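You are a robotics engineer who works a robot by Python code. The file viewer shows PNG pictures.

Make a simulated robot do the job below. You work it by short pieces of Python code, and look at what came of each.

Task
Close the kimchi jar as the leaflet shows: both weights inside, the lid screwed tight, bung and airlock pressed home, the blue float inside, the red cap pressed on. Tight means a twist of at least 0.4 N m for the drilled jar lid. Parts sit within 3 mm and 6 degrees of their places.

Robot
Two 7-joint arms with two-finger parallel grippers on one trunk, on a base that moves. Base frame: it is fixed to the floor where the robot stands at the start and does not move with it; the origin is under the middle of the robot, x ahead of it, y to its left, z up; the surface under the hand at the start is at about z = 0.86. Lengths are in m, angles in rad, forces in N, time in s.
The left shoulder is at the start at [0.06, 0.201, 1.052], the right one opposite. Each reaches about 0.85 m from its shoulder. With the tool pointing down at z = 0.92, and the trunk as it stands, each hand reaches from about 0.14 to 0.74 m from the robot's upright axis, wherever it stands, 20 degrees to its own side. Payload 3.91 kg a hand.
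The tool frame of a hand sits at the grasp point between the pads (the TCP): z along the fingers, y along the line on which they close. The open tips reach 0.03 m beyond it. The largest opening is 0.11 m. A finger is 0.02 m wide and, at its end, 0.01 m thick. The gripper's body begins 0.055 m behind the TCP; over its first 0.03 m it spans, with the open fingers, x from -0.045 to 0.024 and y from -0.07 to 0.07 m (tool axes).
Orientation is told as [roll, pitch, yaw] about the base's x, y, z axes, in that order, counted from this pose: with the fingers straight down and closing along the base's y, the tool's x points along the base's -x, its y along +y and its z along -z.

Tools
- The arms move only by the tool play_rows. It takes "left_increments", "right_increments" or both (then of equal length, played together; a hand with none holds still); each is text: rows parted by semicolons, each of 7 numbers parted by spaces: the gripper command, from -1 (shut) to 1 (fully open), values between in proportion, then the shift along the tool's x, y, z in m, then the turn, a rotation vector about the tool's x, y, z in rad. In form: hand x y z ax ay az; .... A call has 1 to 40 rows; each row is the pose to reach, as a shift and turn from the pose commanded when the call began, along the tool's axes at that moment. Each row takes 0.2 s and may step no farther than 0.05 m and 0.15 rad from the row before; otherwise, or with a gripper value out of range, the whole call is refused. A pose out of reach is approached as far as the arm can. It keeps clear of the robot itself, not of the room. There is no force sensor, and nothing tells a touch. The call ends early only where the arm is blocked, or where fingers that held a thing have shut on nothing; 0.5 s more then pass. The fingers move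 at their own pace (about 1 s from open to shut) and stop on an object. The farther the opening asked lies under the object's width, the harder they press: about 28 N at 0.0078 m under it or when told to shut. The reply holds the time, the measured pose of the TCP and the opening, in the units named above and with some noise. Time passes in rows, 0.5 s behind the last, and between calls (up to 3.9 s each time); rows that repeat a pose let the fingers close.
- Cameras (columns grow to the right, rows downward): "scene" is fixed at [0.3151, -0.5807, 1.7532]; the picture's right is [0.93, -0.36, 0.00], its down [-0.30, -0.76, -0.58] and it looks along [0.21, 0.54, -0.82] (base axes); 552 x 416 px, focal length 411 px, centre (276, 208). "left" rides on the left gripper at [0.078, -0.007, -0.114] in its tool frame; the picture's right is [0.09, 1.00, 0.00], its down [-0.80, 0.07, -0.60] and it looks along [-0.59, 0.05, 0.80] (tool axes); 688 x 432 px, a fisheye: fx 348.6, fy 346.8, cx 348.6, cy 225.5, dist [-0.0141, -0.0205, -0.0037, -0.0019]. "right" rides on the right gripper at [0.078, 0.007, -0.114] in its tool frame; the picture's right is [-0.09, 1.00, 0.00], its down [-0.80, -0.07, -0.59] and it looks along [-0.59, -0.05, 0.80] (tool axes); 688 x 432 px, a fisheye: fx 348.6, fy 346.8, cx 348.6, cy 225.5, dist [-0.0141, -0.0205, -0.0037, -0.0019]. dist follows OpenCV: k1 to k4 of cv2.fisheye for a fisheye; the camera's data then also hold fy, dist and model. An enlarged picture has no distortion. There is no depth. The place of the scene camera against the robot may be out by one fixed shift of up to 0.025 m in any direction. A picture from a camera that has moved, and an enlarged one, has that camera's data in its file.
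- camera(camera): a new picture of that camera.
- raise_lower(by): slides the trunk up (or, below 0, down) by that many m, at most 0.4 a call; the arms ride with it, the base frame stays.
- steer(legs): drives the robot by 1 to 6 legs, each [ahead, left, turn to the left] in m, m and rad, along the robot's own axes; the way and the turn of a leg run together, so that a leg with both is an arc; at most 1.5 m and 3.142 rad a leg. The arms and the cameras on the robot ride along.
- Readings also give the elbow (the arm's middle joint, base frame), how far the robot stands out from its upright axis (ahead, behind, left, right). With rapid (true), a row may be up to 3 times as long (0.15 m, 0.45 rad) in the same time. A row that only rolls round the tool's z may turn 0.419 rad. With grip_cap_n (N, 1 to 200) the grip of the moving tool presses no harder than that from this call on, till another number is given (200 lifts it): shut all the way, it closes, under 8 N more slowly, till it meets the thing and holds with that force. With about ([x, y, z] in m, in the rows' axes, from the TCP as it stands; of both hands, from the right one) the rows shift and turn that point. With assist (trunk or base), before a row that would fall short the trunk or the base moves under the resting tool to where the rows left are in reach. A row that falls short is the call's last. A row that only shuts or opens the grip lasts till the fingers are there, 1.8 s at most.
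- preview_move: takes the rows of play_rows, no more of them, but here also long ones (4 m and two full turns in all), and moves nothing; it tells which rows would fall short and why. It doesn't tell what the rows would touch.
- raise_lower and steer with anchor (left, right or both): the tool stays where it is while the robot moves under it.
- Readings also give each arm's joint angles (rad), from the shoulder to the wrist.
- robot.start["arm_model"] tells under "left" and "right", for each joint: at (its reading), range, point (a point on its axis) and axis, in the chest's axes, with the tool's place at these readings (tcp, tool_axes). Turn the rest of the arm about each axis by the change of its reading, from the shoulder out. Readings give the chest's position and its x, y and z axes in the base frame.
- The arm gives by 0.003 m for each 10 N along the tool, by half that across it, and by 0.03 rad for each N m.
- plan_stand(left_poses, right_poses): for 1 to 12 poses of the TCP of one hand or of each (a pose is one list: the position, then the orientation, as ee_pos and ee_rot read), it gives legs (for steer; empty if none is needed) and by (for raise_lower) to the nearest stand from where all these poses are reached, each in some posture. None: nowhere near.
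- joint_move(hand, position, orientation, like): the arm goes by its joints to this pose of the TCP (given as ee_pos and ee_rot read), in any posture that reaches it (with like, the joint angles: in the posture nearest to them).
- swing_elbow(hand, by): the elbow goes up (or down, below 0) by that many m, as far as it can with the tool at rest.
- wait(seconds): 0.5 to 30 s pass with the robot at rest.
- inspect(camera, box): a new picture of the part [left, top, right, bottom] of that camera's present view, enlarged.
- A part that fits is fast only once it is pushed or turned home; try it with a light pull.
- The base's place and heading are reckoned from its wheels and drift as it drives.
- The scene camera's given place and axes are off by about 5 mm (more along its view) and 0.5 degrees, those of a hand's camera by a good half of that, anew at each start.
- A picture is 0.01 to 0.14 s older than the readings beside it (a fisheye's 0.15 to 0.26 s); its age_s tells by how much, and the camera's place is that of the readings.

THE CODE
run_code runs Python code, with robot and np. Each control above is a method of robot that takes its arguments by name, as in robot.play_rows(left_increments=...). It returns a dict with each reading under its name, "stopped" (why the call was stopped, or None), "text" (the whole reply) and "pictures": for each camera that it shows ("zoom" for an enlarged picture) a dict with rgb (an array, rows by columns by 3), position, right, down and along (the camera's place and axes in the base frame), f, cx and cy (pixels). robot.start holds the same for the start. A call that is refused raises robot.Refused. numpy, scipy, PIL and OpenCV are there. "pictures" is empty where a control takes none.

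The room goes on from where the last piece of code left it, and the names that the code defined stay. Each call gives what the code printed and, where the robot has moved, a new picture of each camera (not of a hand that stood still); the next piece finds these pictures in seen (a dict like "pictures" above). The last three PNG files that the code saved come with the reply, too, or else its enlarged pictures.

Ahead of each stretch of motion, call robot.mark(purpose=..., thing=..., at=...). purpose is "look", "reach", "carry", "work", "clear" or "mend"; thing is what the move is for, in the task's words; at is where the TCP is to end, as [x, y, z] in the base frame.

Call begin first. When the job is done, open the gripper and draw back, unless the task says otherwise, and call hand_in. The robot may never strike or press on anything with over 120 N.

Request:
begin()

```text
The code runs in /workdir/runs/start0.
clock: 0.0
left_ee_pos: [0.4015, 0.1915, 1.2153]
left_ee_rot: [0.0, 0.001, 0.0]
left_gripper_width: 0.1101
left_joint angles: [-0.34, 0.164, 0.047, 1.375, -0.335, 1.73, 0.354]
left_elbow: [0.1115, 0.2966, 1.3714]
right_ee_pos: [0.3695, -0.077, 1.2532]
right_ee_rot: [0.0, -0.001, 0.001]
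right_gripper_width: 0.1101
right_joint angles: [-1.005, 0.283, -0.424, 1.262, -0.18, 1.813, 0.559]
right_elbow: [0.1112, -0.2359, 1.3826]
trunk travel left (down, up): [-0.496, 0.094]
robot x, y, heading: [0.0014, -0.0018, 0.003]
stands out: [0.451, 0.287, 0.372, 0.312]
chest position: [0.0016, 0.0006, 1.0517]
chest axes: [[1.0, 0.0, -0.0013], [0.0, 1.0, -0.0003], [0.0013, 0.0003, 1.0]]
at 0 s; pictures: scene, right, left
```

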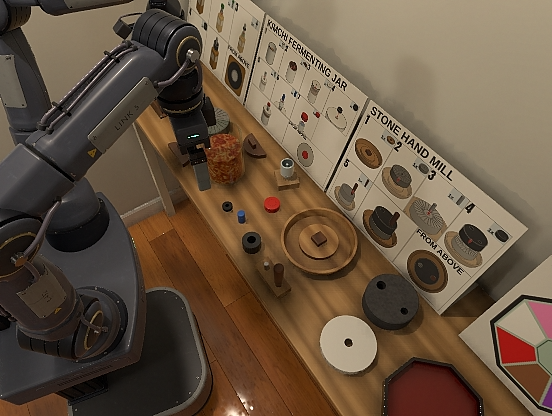

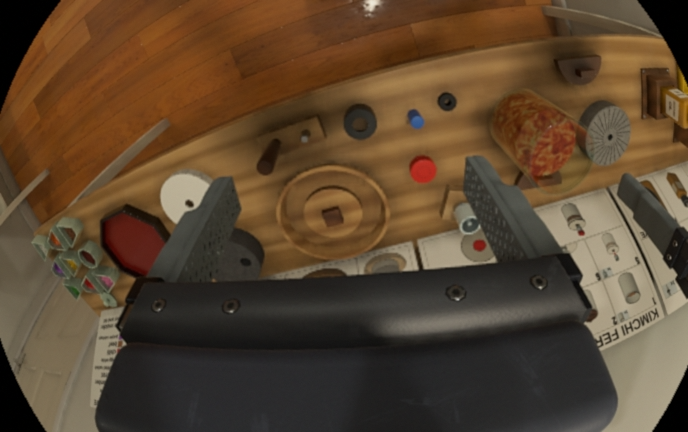

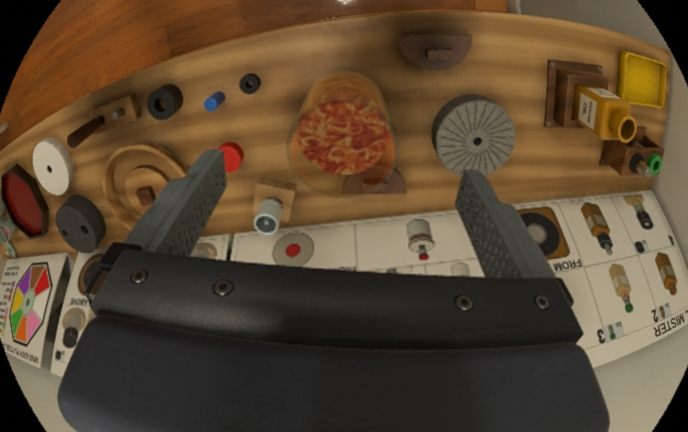

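```python
from PIL import Image
print(robot.start.keys())
for k,v in robot.start['pictures'].items():
    print(k,{a:b for a,b in v.items() if a!='rgb'})
print(robot.start['arm_model'])
r=robot.inspect(camera='scene',box=[240,10,380,190])
print(r['text'])
Image.fromarray(r['pictures']['zoom']['rgb']).save('a.png')
r=robot.inspect(camera='scene',box=[165,95,315,265])
Image.fromarray(r['pictures']['zoom']['rgb']).save('b.png')
print({a:b for a,b in r['pictures']['zoom'].items() if a!='rgb'},r['pictures']['zoom']['rgb'].shape)
```

```text
dict_keys(['stopped', 'text', 'clock', 'left_ee_pos', 'left_ee_rot', 'left_gripper_width', 'left_joint angles', 'left_elbow', 'right_ee_pos', 'right_ee_rot', 'right_gripper_width', 'right_joint angles', 'right_elbow', 'trunk travel left (down, up)', 'robot x, y, heading', 'stands out', 'chest position', 'chest axes', 'pictures', 'arm_model'])
scene {'position': array([ 0.3151, -0.5807,  1.7532]), 'right': array([ 0.9311, -0.3649,  0.    ]), 'down': array([-0.2983, -0.7613, -0.5757]), 'along': array([ 0.2101,  0.536 , -0.8176]), 'f': 411.0, 'cx': 276.0, 'cy': 208.0, 'age_s': 0.084}
right {'position': array([ 0.2923, -0.0703,  1.3683]), 'right': array([ 8.820e-02,  9.961e-01, -3.000e-04]), 'down': array([ 0.8012, -0.0707,  0.5942]), 'along': array([ 0.5919, -0.0526, -0.8043]), 'f': 348.6, 'cx': 348.6, 'cy': 225.5, 'fy': 346.8, 'dist': array([-0.0141, -0.0205, -0.0037, -0.0019]), 'model': 'fisheye', 'age_s': 0.254}
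left {'position': array([0.3253, 0.1854, 1.3287]), 'right': array([-8.780e-02,  9.961e-01,  8.000e-04]), 'down': array([0.8018, 0.0702, 0.5936]), 'along': array([ 0.5913,  0.0527, -0.8048]), 'f': 348.6, 'cx': 348.6, 'cy': 225.5, 'fy': 346.8, 'dist': array([-0.0141, -0.0205, -0.0037, -0.0019]), 'model': 'fisheye', 'age_s': 0.157}
{'left': {'at': [-0.34034, 0.16389, 0.04695, 1.37584, -0.33528, 1.7298, 0.355], 'range': [[-2.25147, 2.25147], [-1.46608, 2.05949], [-2.56563, 2.56563], [0.03491, 2.6529], [-2.86234, 2.86234], [-2.00713, 2.00713], [-3.00197, 3.00197]], 'point': [[0.0588, 0.146, -0.1508], [0.0586, 0.2011, 0.0004], [0.0741, 0.2302, 0.0963], [0.1102, 0.2981, 0.32], [0.2026, 0.2638, 0.336], [0.399, 0.191, 0.3699], [0.3991, 0.1911, 0.2999]], 'axis': [[-0.0012, 0.3426, 0.9395], [0.3342, 0.8856, -0.3225], [-0.1525, -0.2869, -0.9458], [0.3774, 0.8675, -0.324], [-0.9257, 0.343, -0.1597], [0.3474, 0.9377, 0.0009], [-0.0017, -0.0003, 1.0]], 'slides': [False, False, False, False, False, False, False], 'tcp': [0.3993, 0.1911, 0.1649], 'tool_axes': [[-1.0, -0.0002, -0.0017], [-0.0002, 1.0, 0.0003], [0.0017, 0.0003, -1.0]]}, 'right': {'at': [-1.00496, 0.28292, -0.42377, 1.26205, -0.18047, 1.81305, 0.55816], 'range': [[-2.25147, 2.25147], [-1.46608, 2.05949], [-2.56563, 2.56563], [0.03491, 2.6529], [-2.86234, 2.86234], [-2.00713, 2.00713], [-3.00197, 3.00197]], 'point': [[0.0588, -0.1465, -0.1509], [0.0586, -0.2017, 0.0002], [0.0736, -0.2127, 0.0999], [0.1088, -0.2383, 0.3325], [0.1909, -0.1869, 0.3566], [0.3655, -0.0778, 0.4079], [0.3656, -0.0778, 0.3379]], 'axis': [[0.0012, 0.3432, -0.9393], [-0.8444, 0.5035, 0.1829], [0.1484, -0.1082, 0.983], [-0.5581, 0.8114, 0.1735], [0.8229, 0.5143, 0.2416], [-0.5299, 0.8481, -0.0007], [0.0019, 0.0004, -1.0]], 'slides': [False, False, False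, False, False, False, False], 'tcp': [0.3659, -0.0777, 0.2029], 'tool_axes': [[-1.0, -0.0002, -0.0019], [-0.0002, 1.0, 0.0003], [0.0019, 0.0004, -1.0]]}}
2.31 times; it has an f, cx and cy of its own
{'position': array([ 0.3151, -0.5807,  1.7532]), 'right': array([ 0.9311, -0.3649,  0.    ]), 'down': array([-0.2983, -0.7613, -0.5757]), 'along': array([ 0.2101,  0.536 , -0.8176]), 'f': 1005.7, 'cx': 364.1, 'cy': 276.5, 'age_s': 0.084} (416, 552, 3)
at 0 s; pictures: a.png, b.png
```

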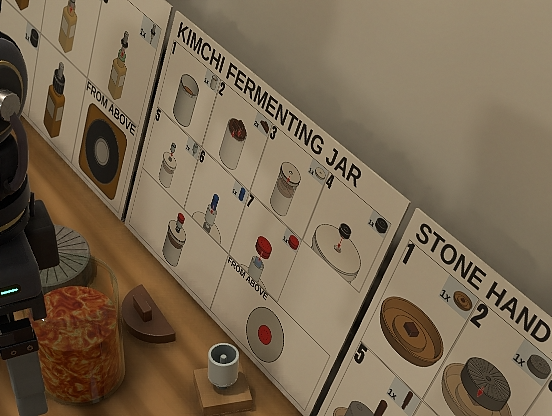

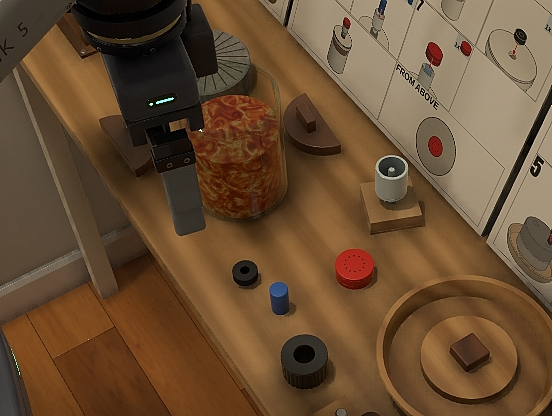

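```python
def Z(cam,box,name=None,scale=2):
    r=robot.inspect(camera=cam,box=box)
    p=r['pictures']['zoom']
    if name:
        im=Image.fromarray(p['rgb']); im=im.resize((im.width*scale,im.height*scale),Image.LANCZOS); im.save(name)
    return p
Z('scene',[255,35,325,95],'a.png');Z('scene',[295,70,365,135],'b.png');Z('scene',[250,70,330,140],'c.png')
```

```text
at 0 s; pictures: a.png, b.png, c.png
```

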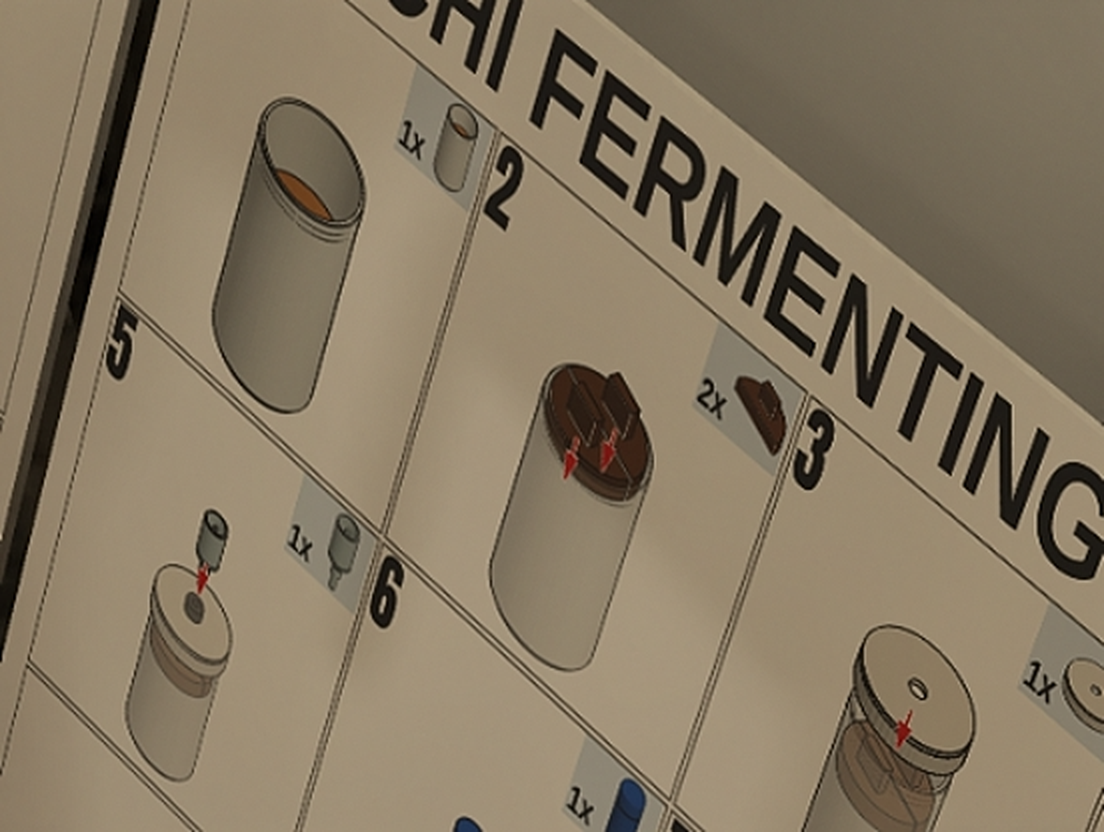

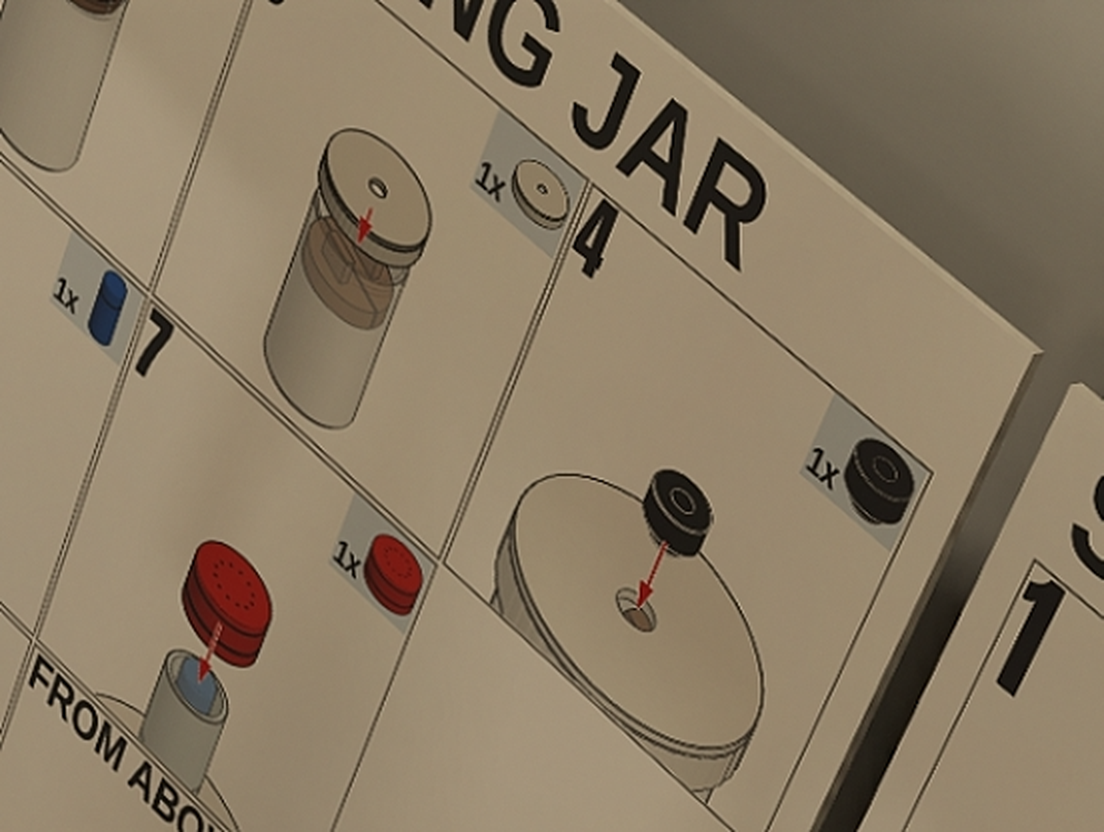

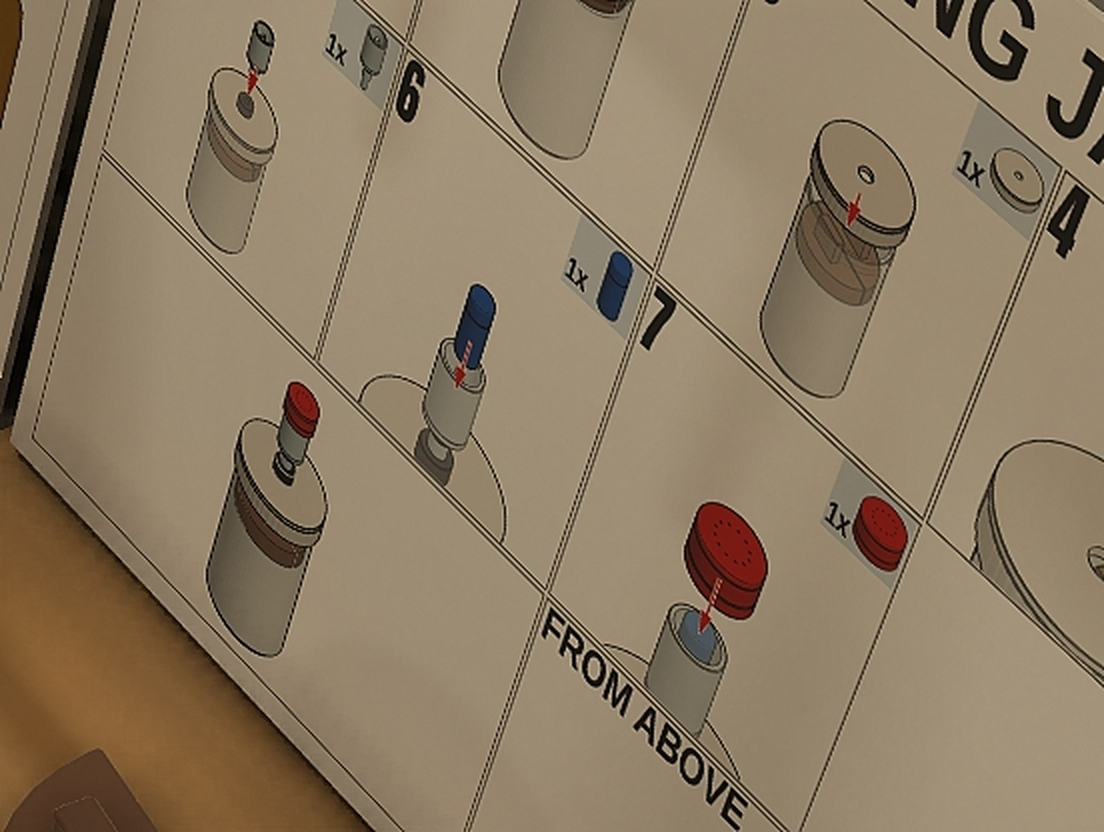

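```python
P={}
P['s_jar']=Z('scene',[185,115,275,195],'a.png');P['s_small']=Z('scene',[212,150,312,232],'b.png');P['s_lid']=Z('scene',[305,300,395,385],'c.png')
```

```text
at 0 s; pictures: a.png, b.png, c.png
```

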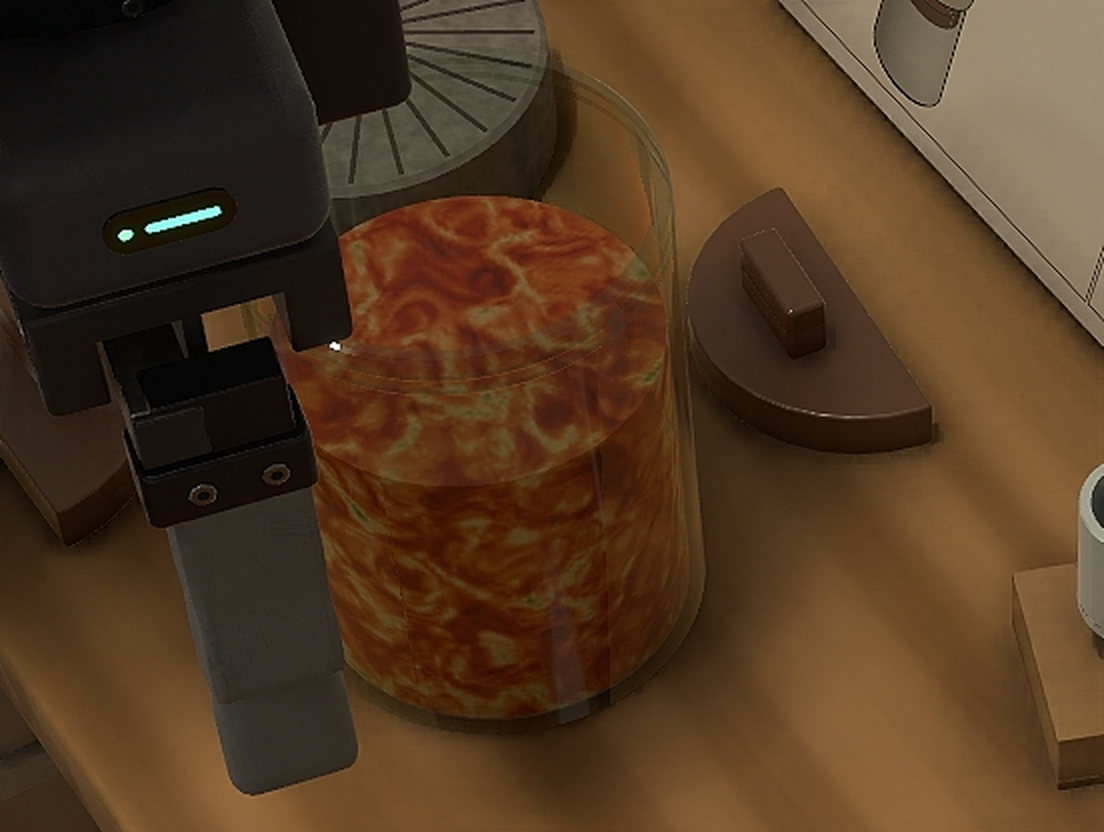

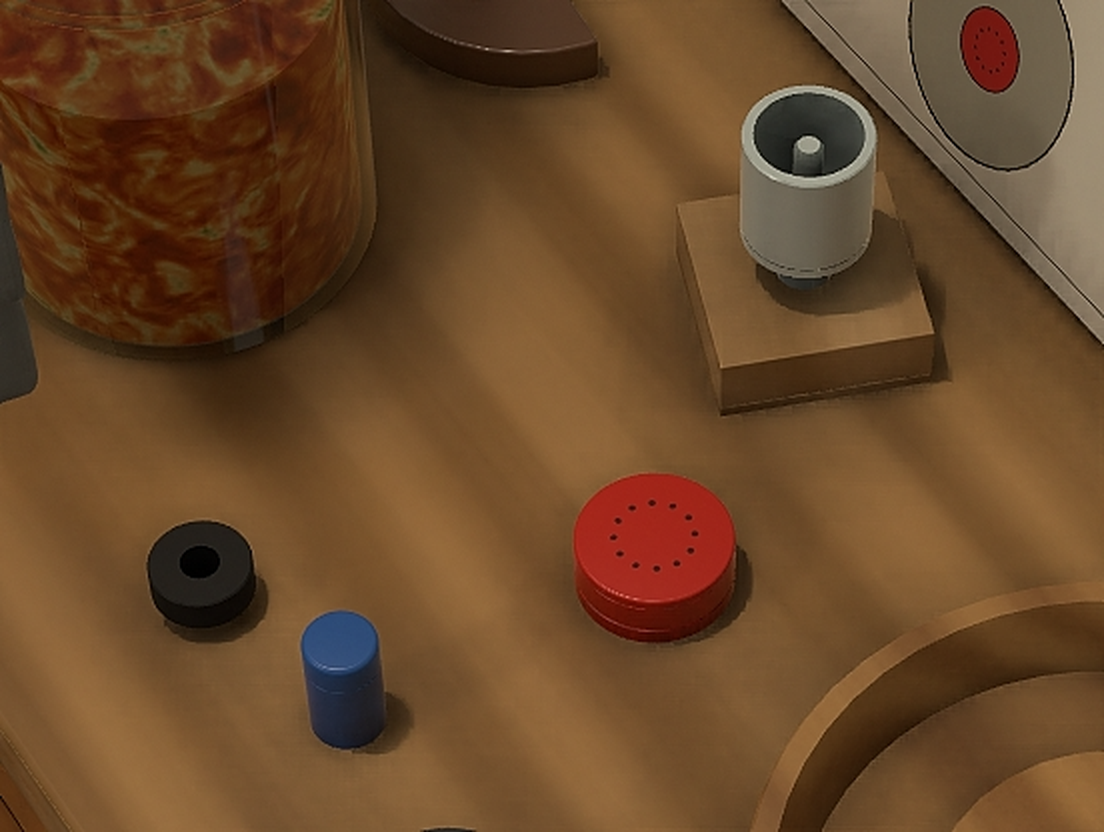

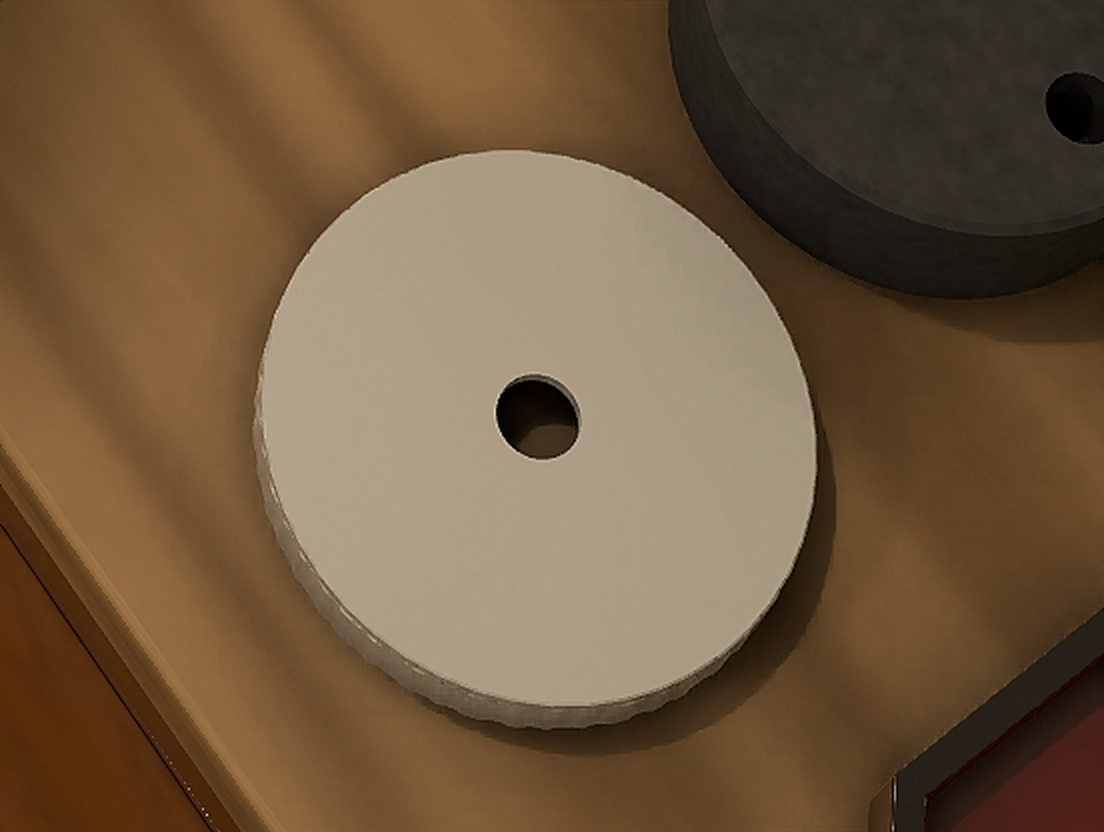

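```python
P['l_jar']=Z('left',[265,55,425,215],'a.png');P['l_w1']=Z('left',[385,15,485,90],'b.png');P['l_small']=Z('left',[180,60,320,245],'c.png')
```

```text
at 0 s; pictures: a.png, b.png, c.png
```

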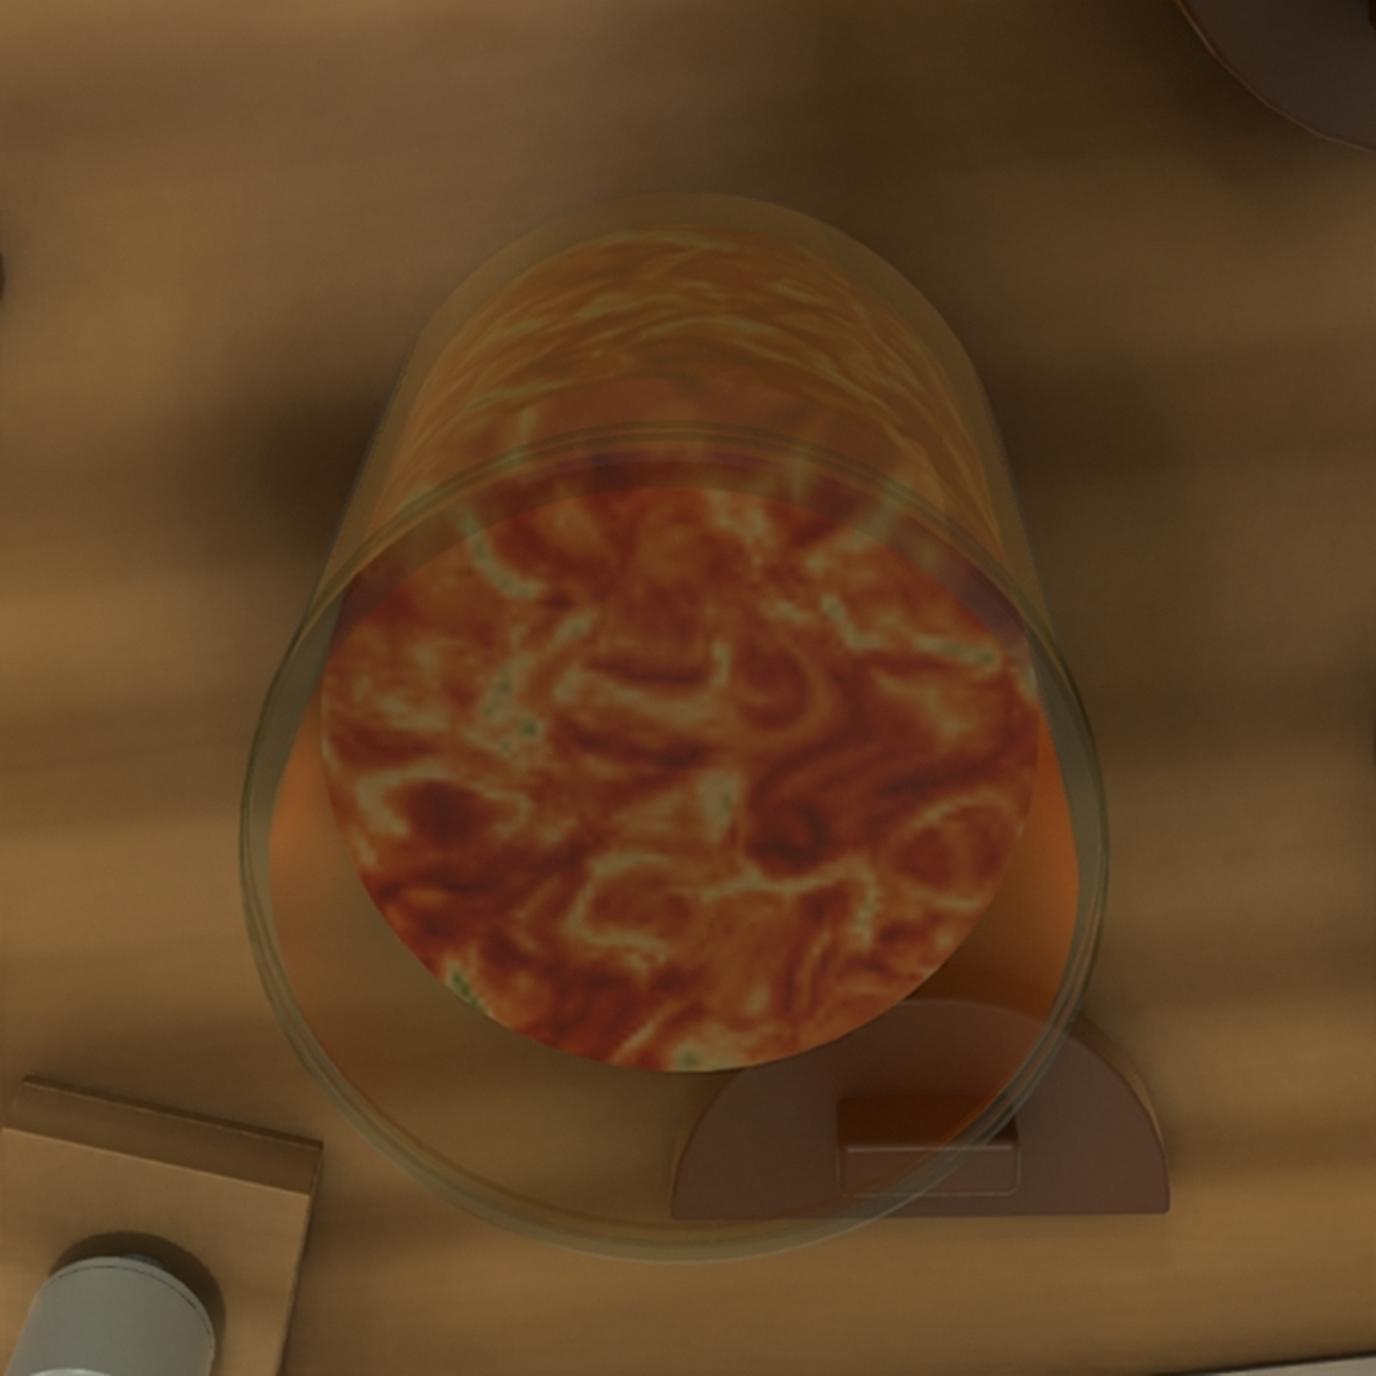

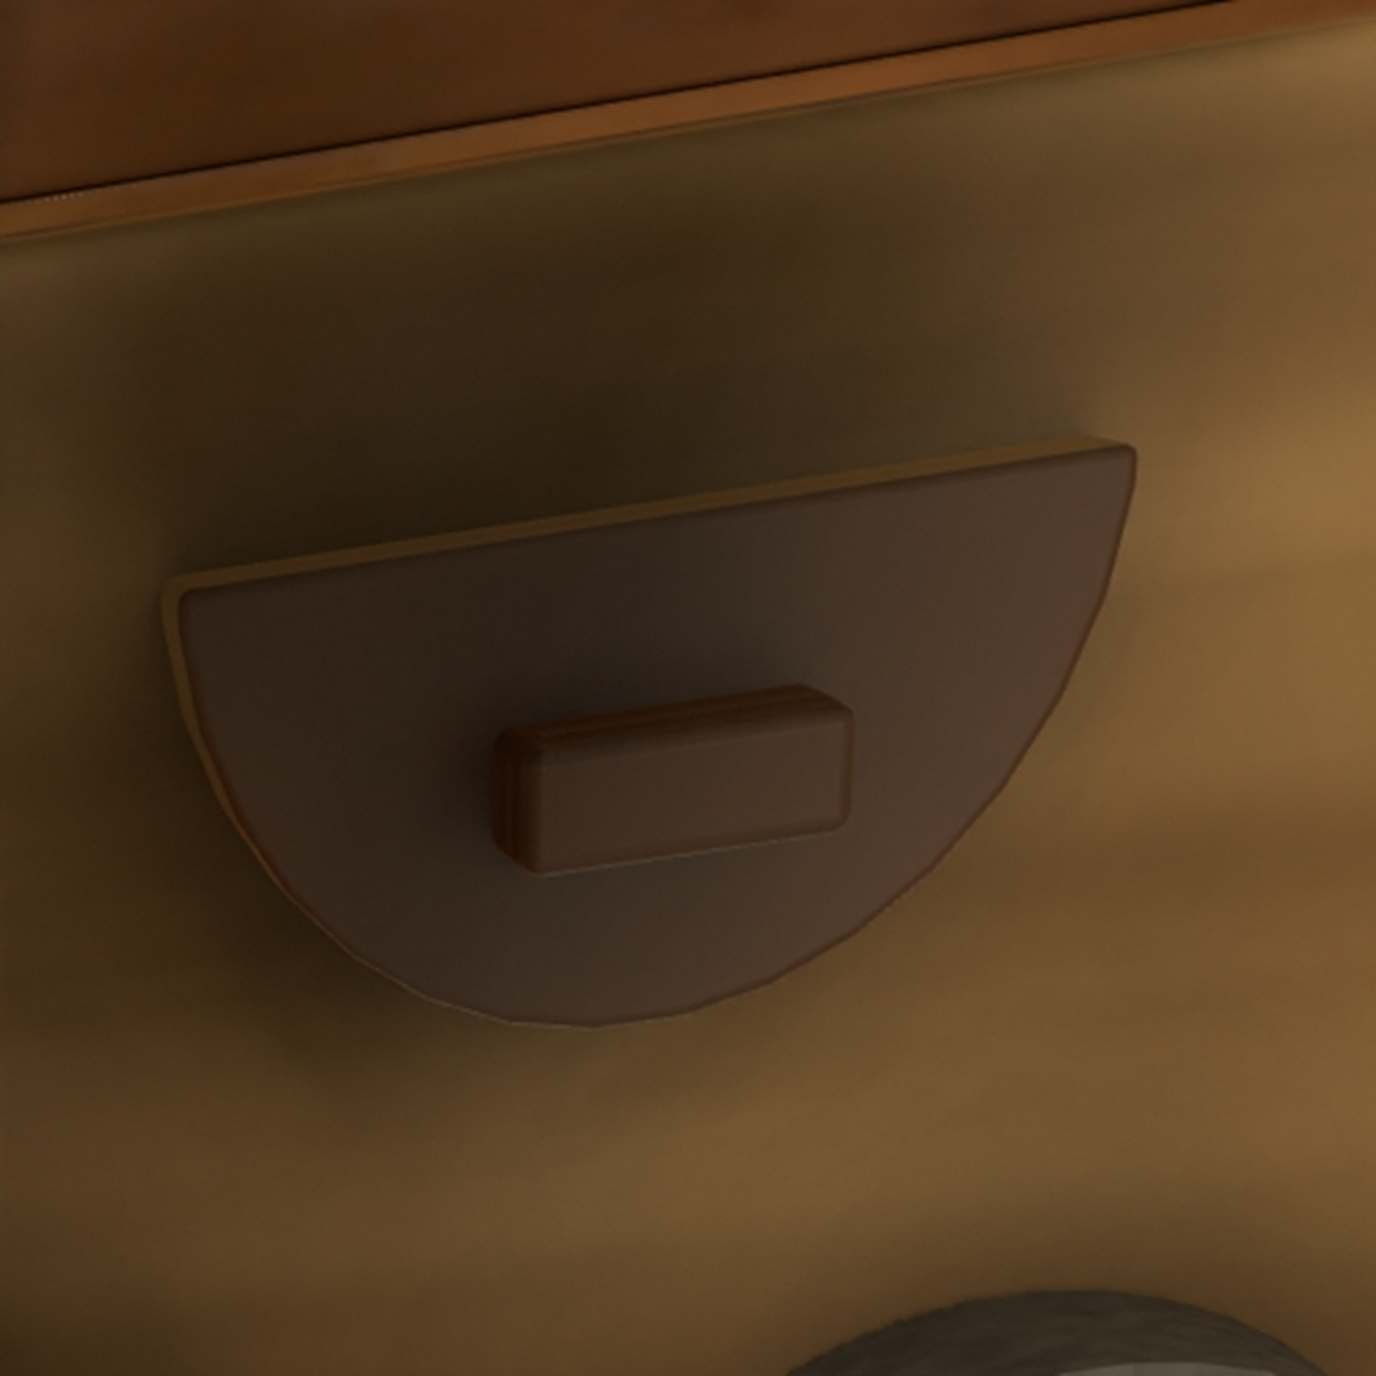

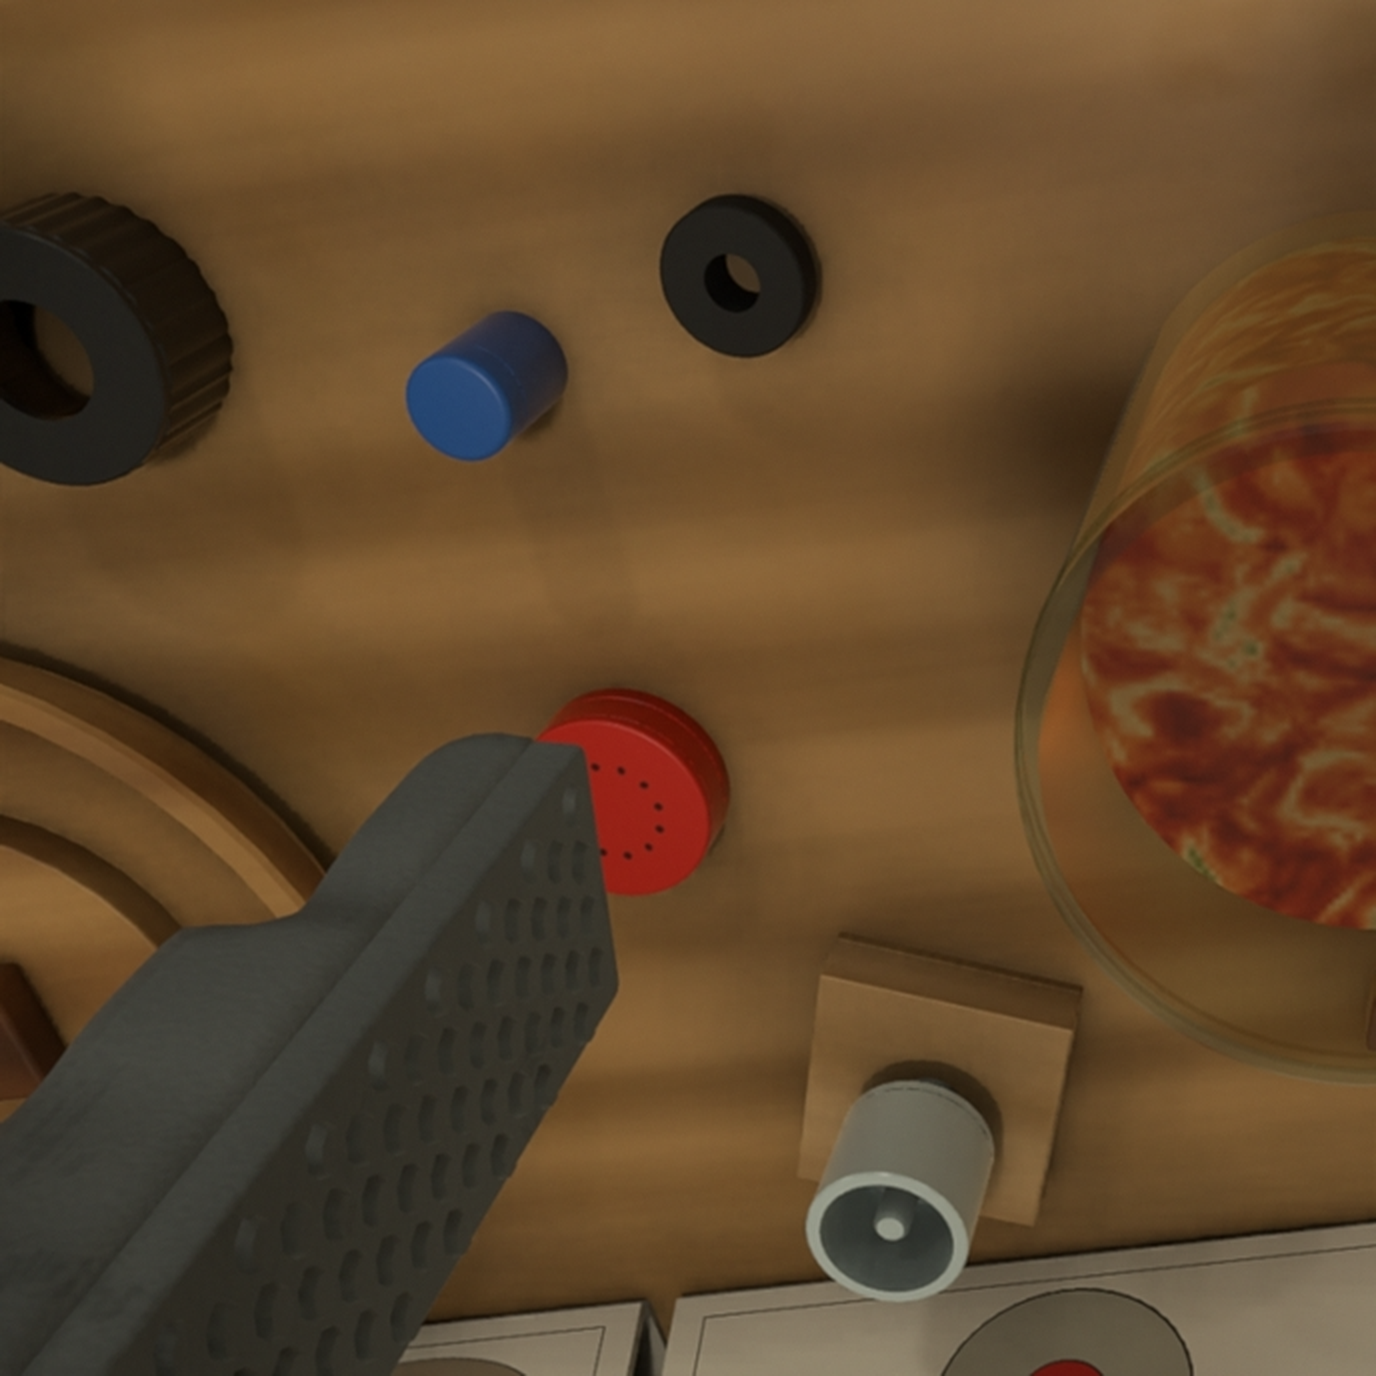

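```python
P['r_jar']=Z('right',[470,40,630,215],'a.png');P['r_small']=Z('right',[385,80,505,245],'b.png');P['r_lid']=Z('right',[140,150,250,240],'c.png')
```

```text
at 0 s; pictures: a.png, b.png, c.png
```

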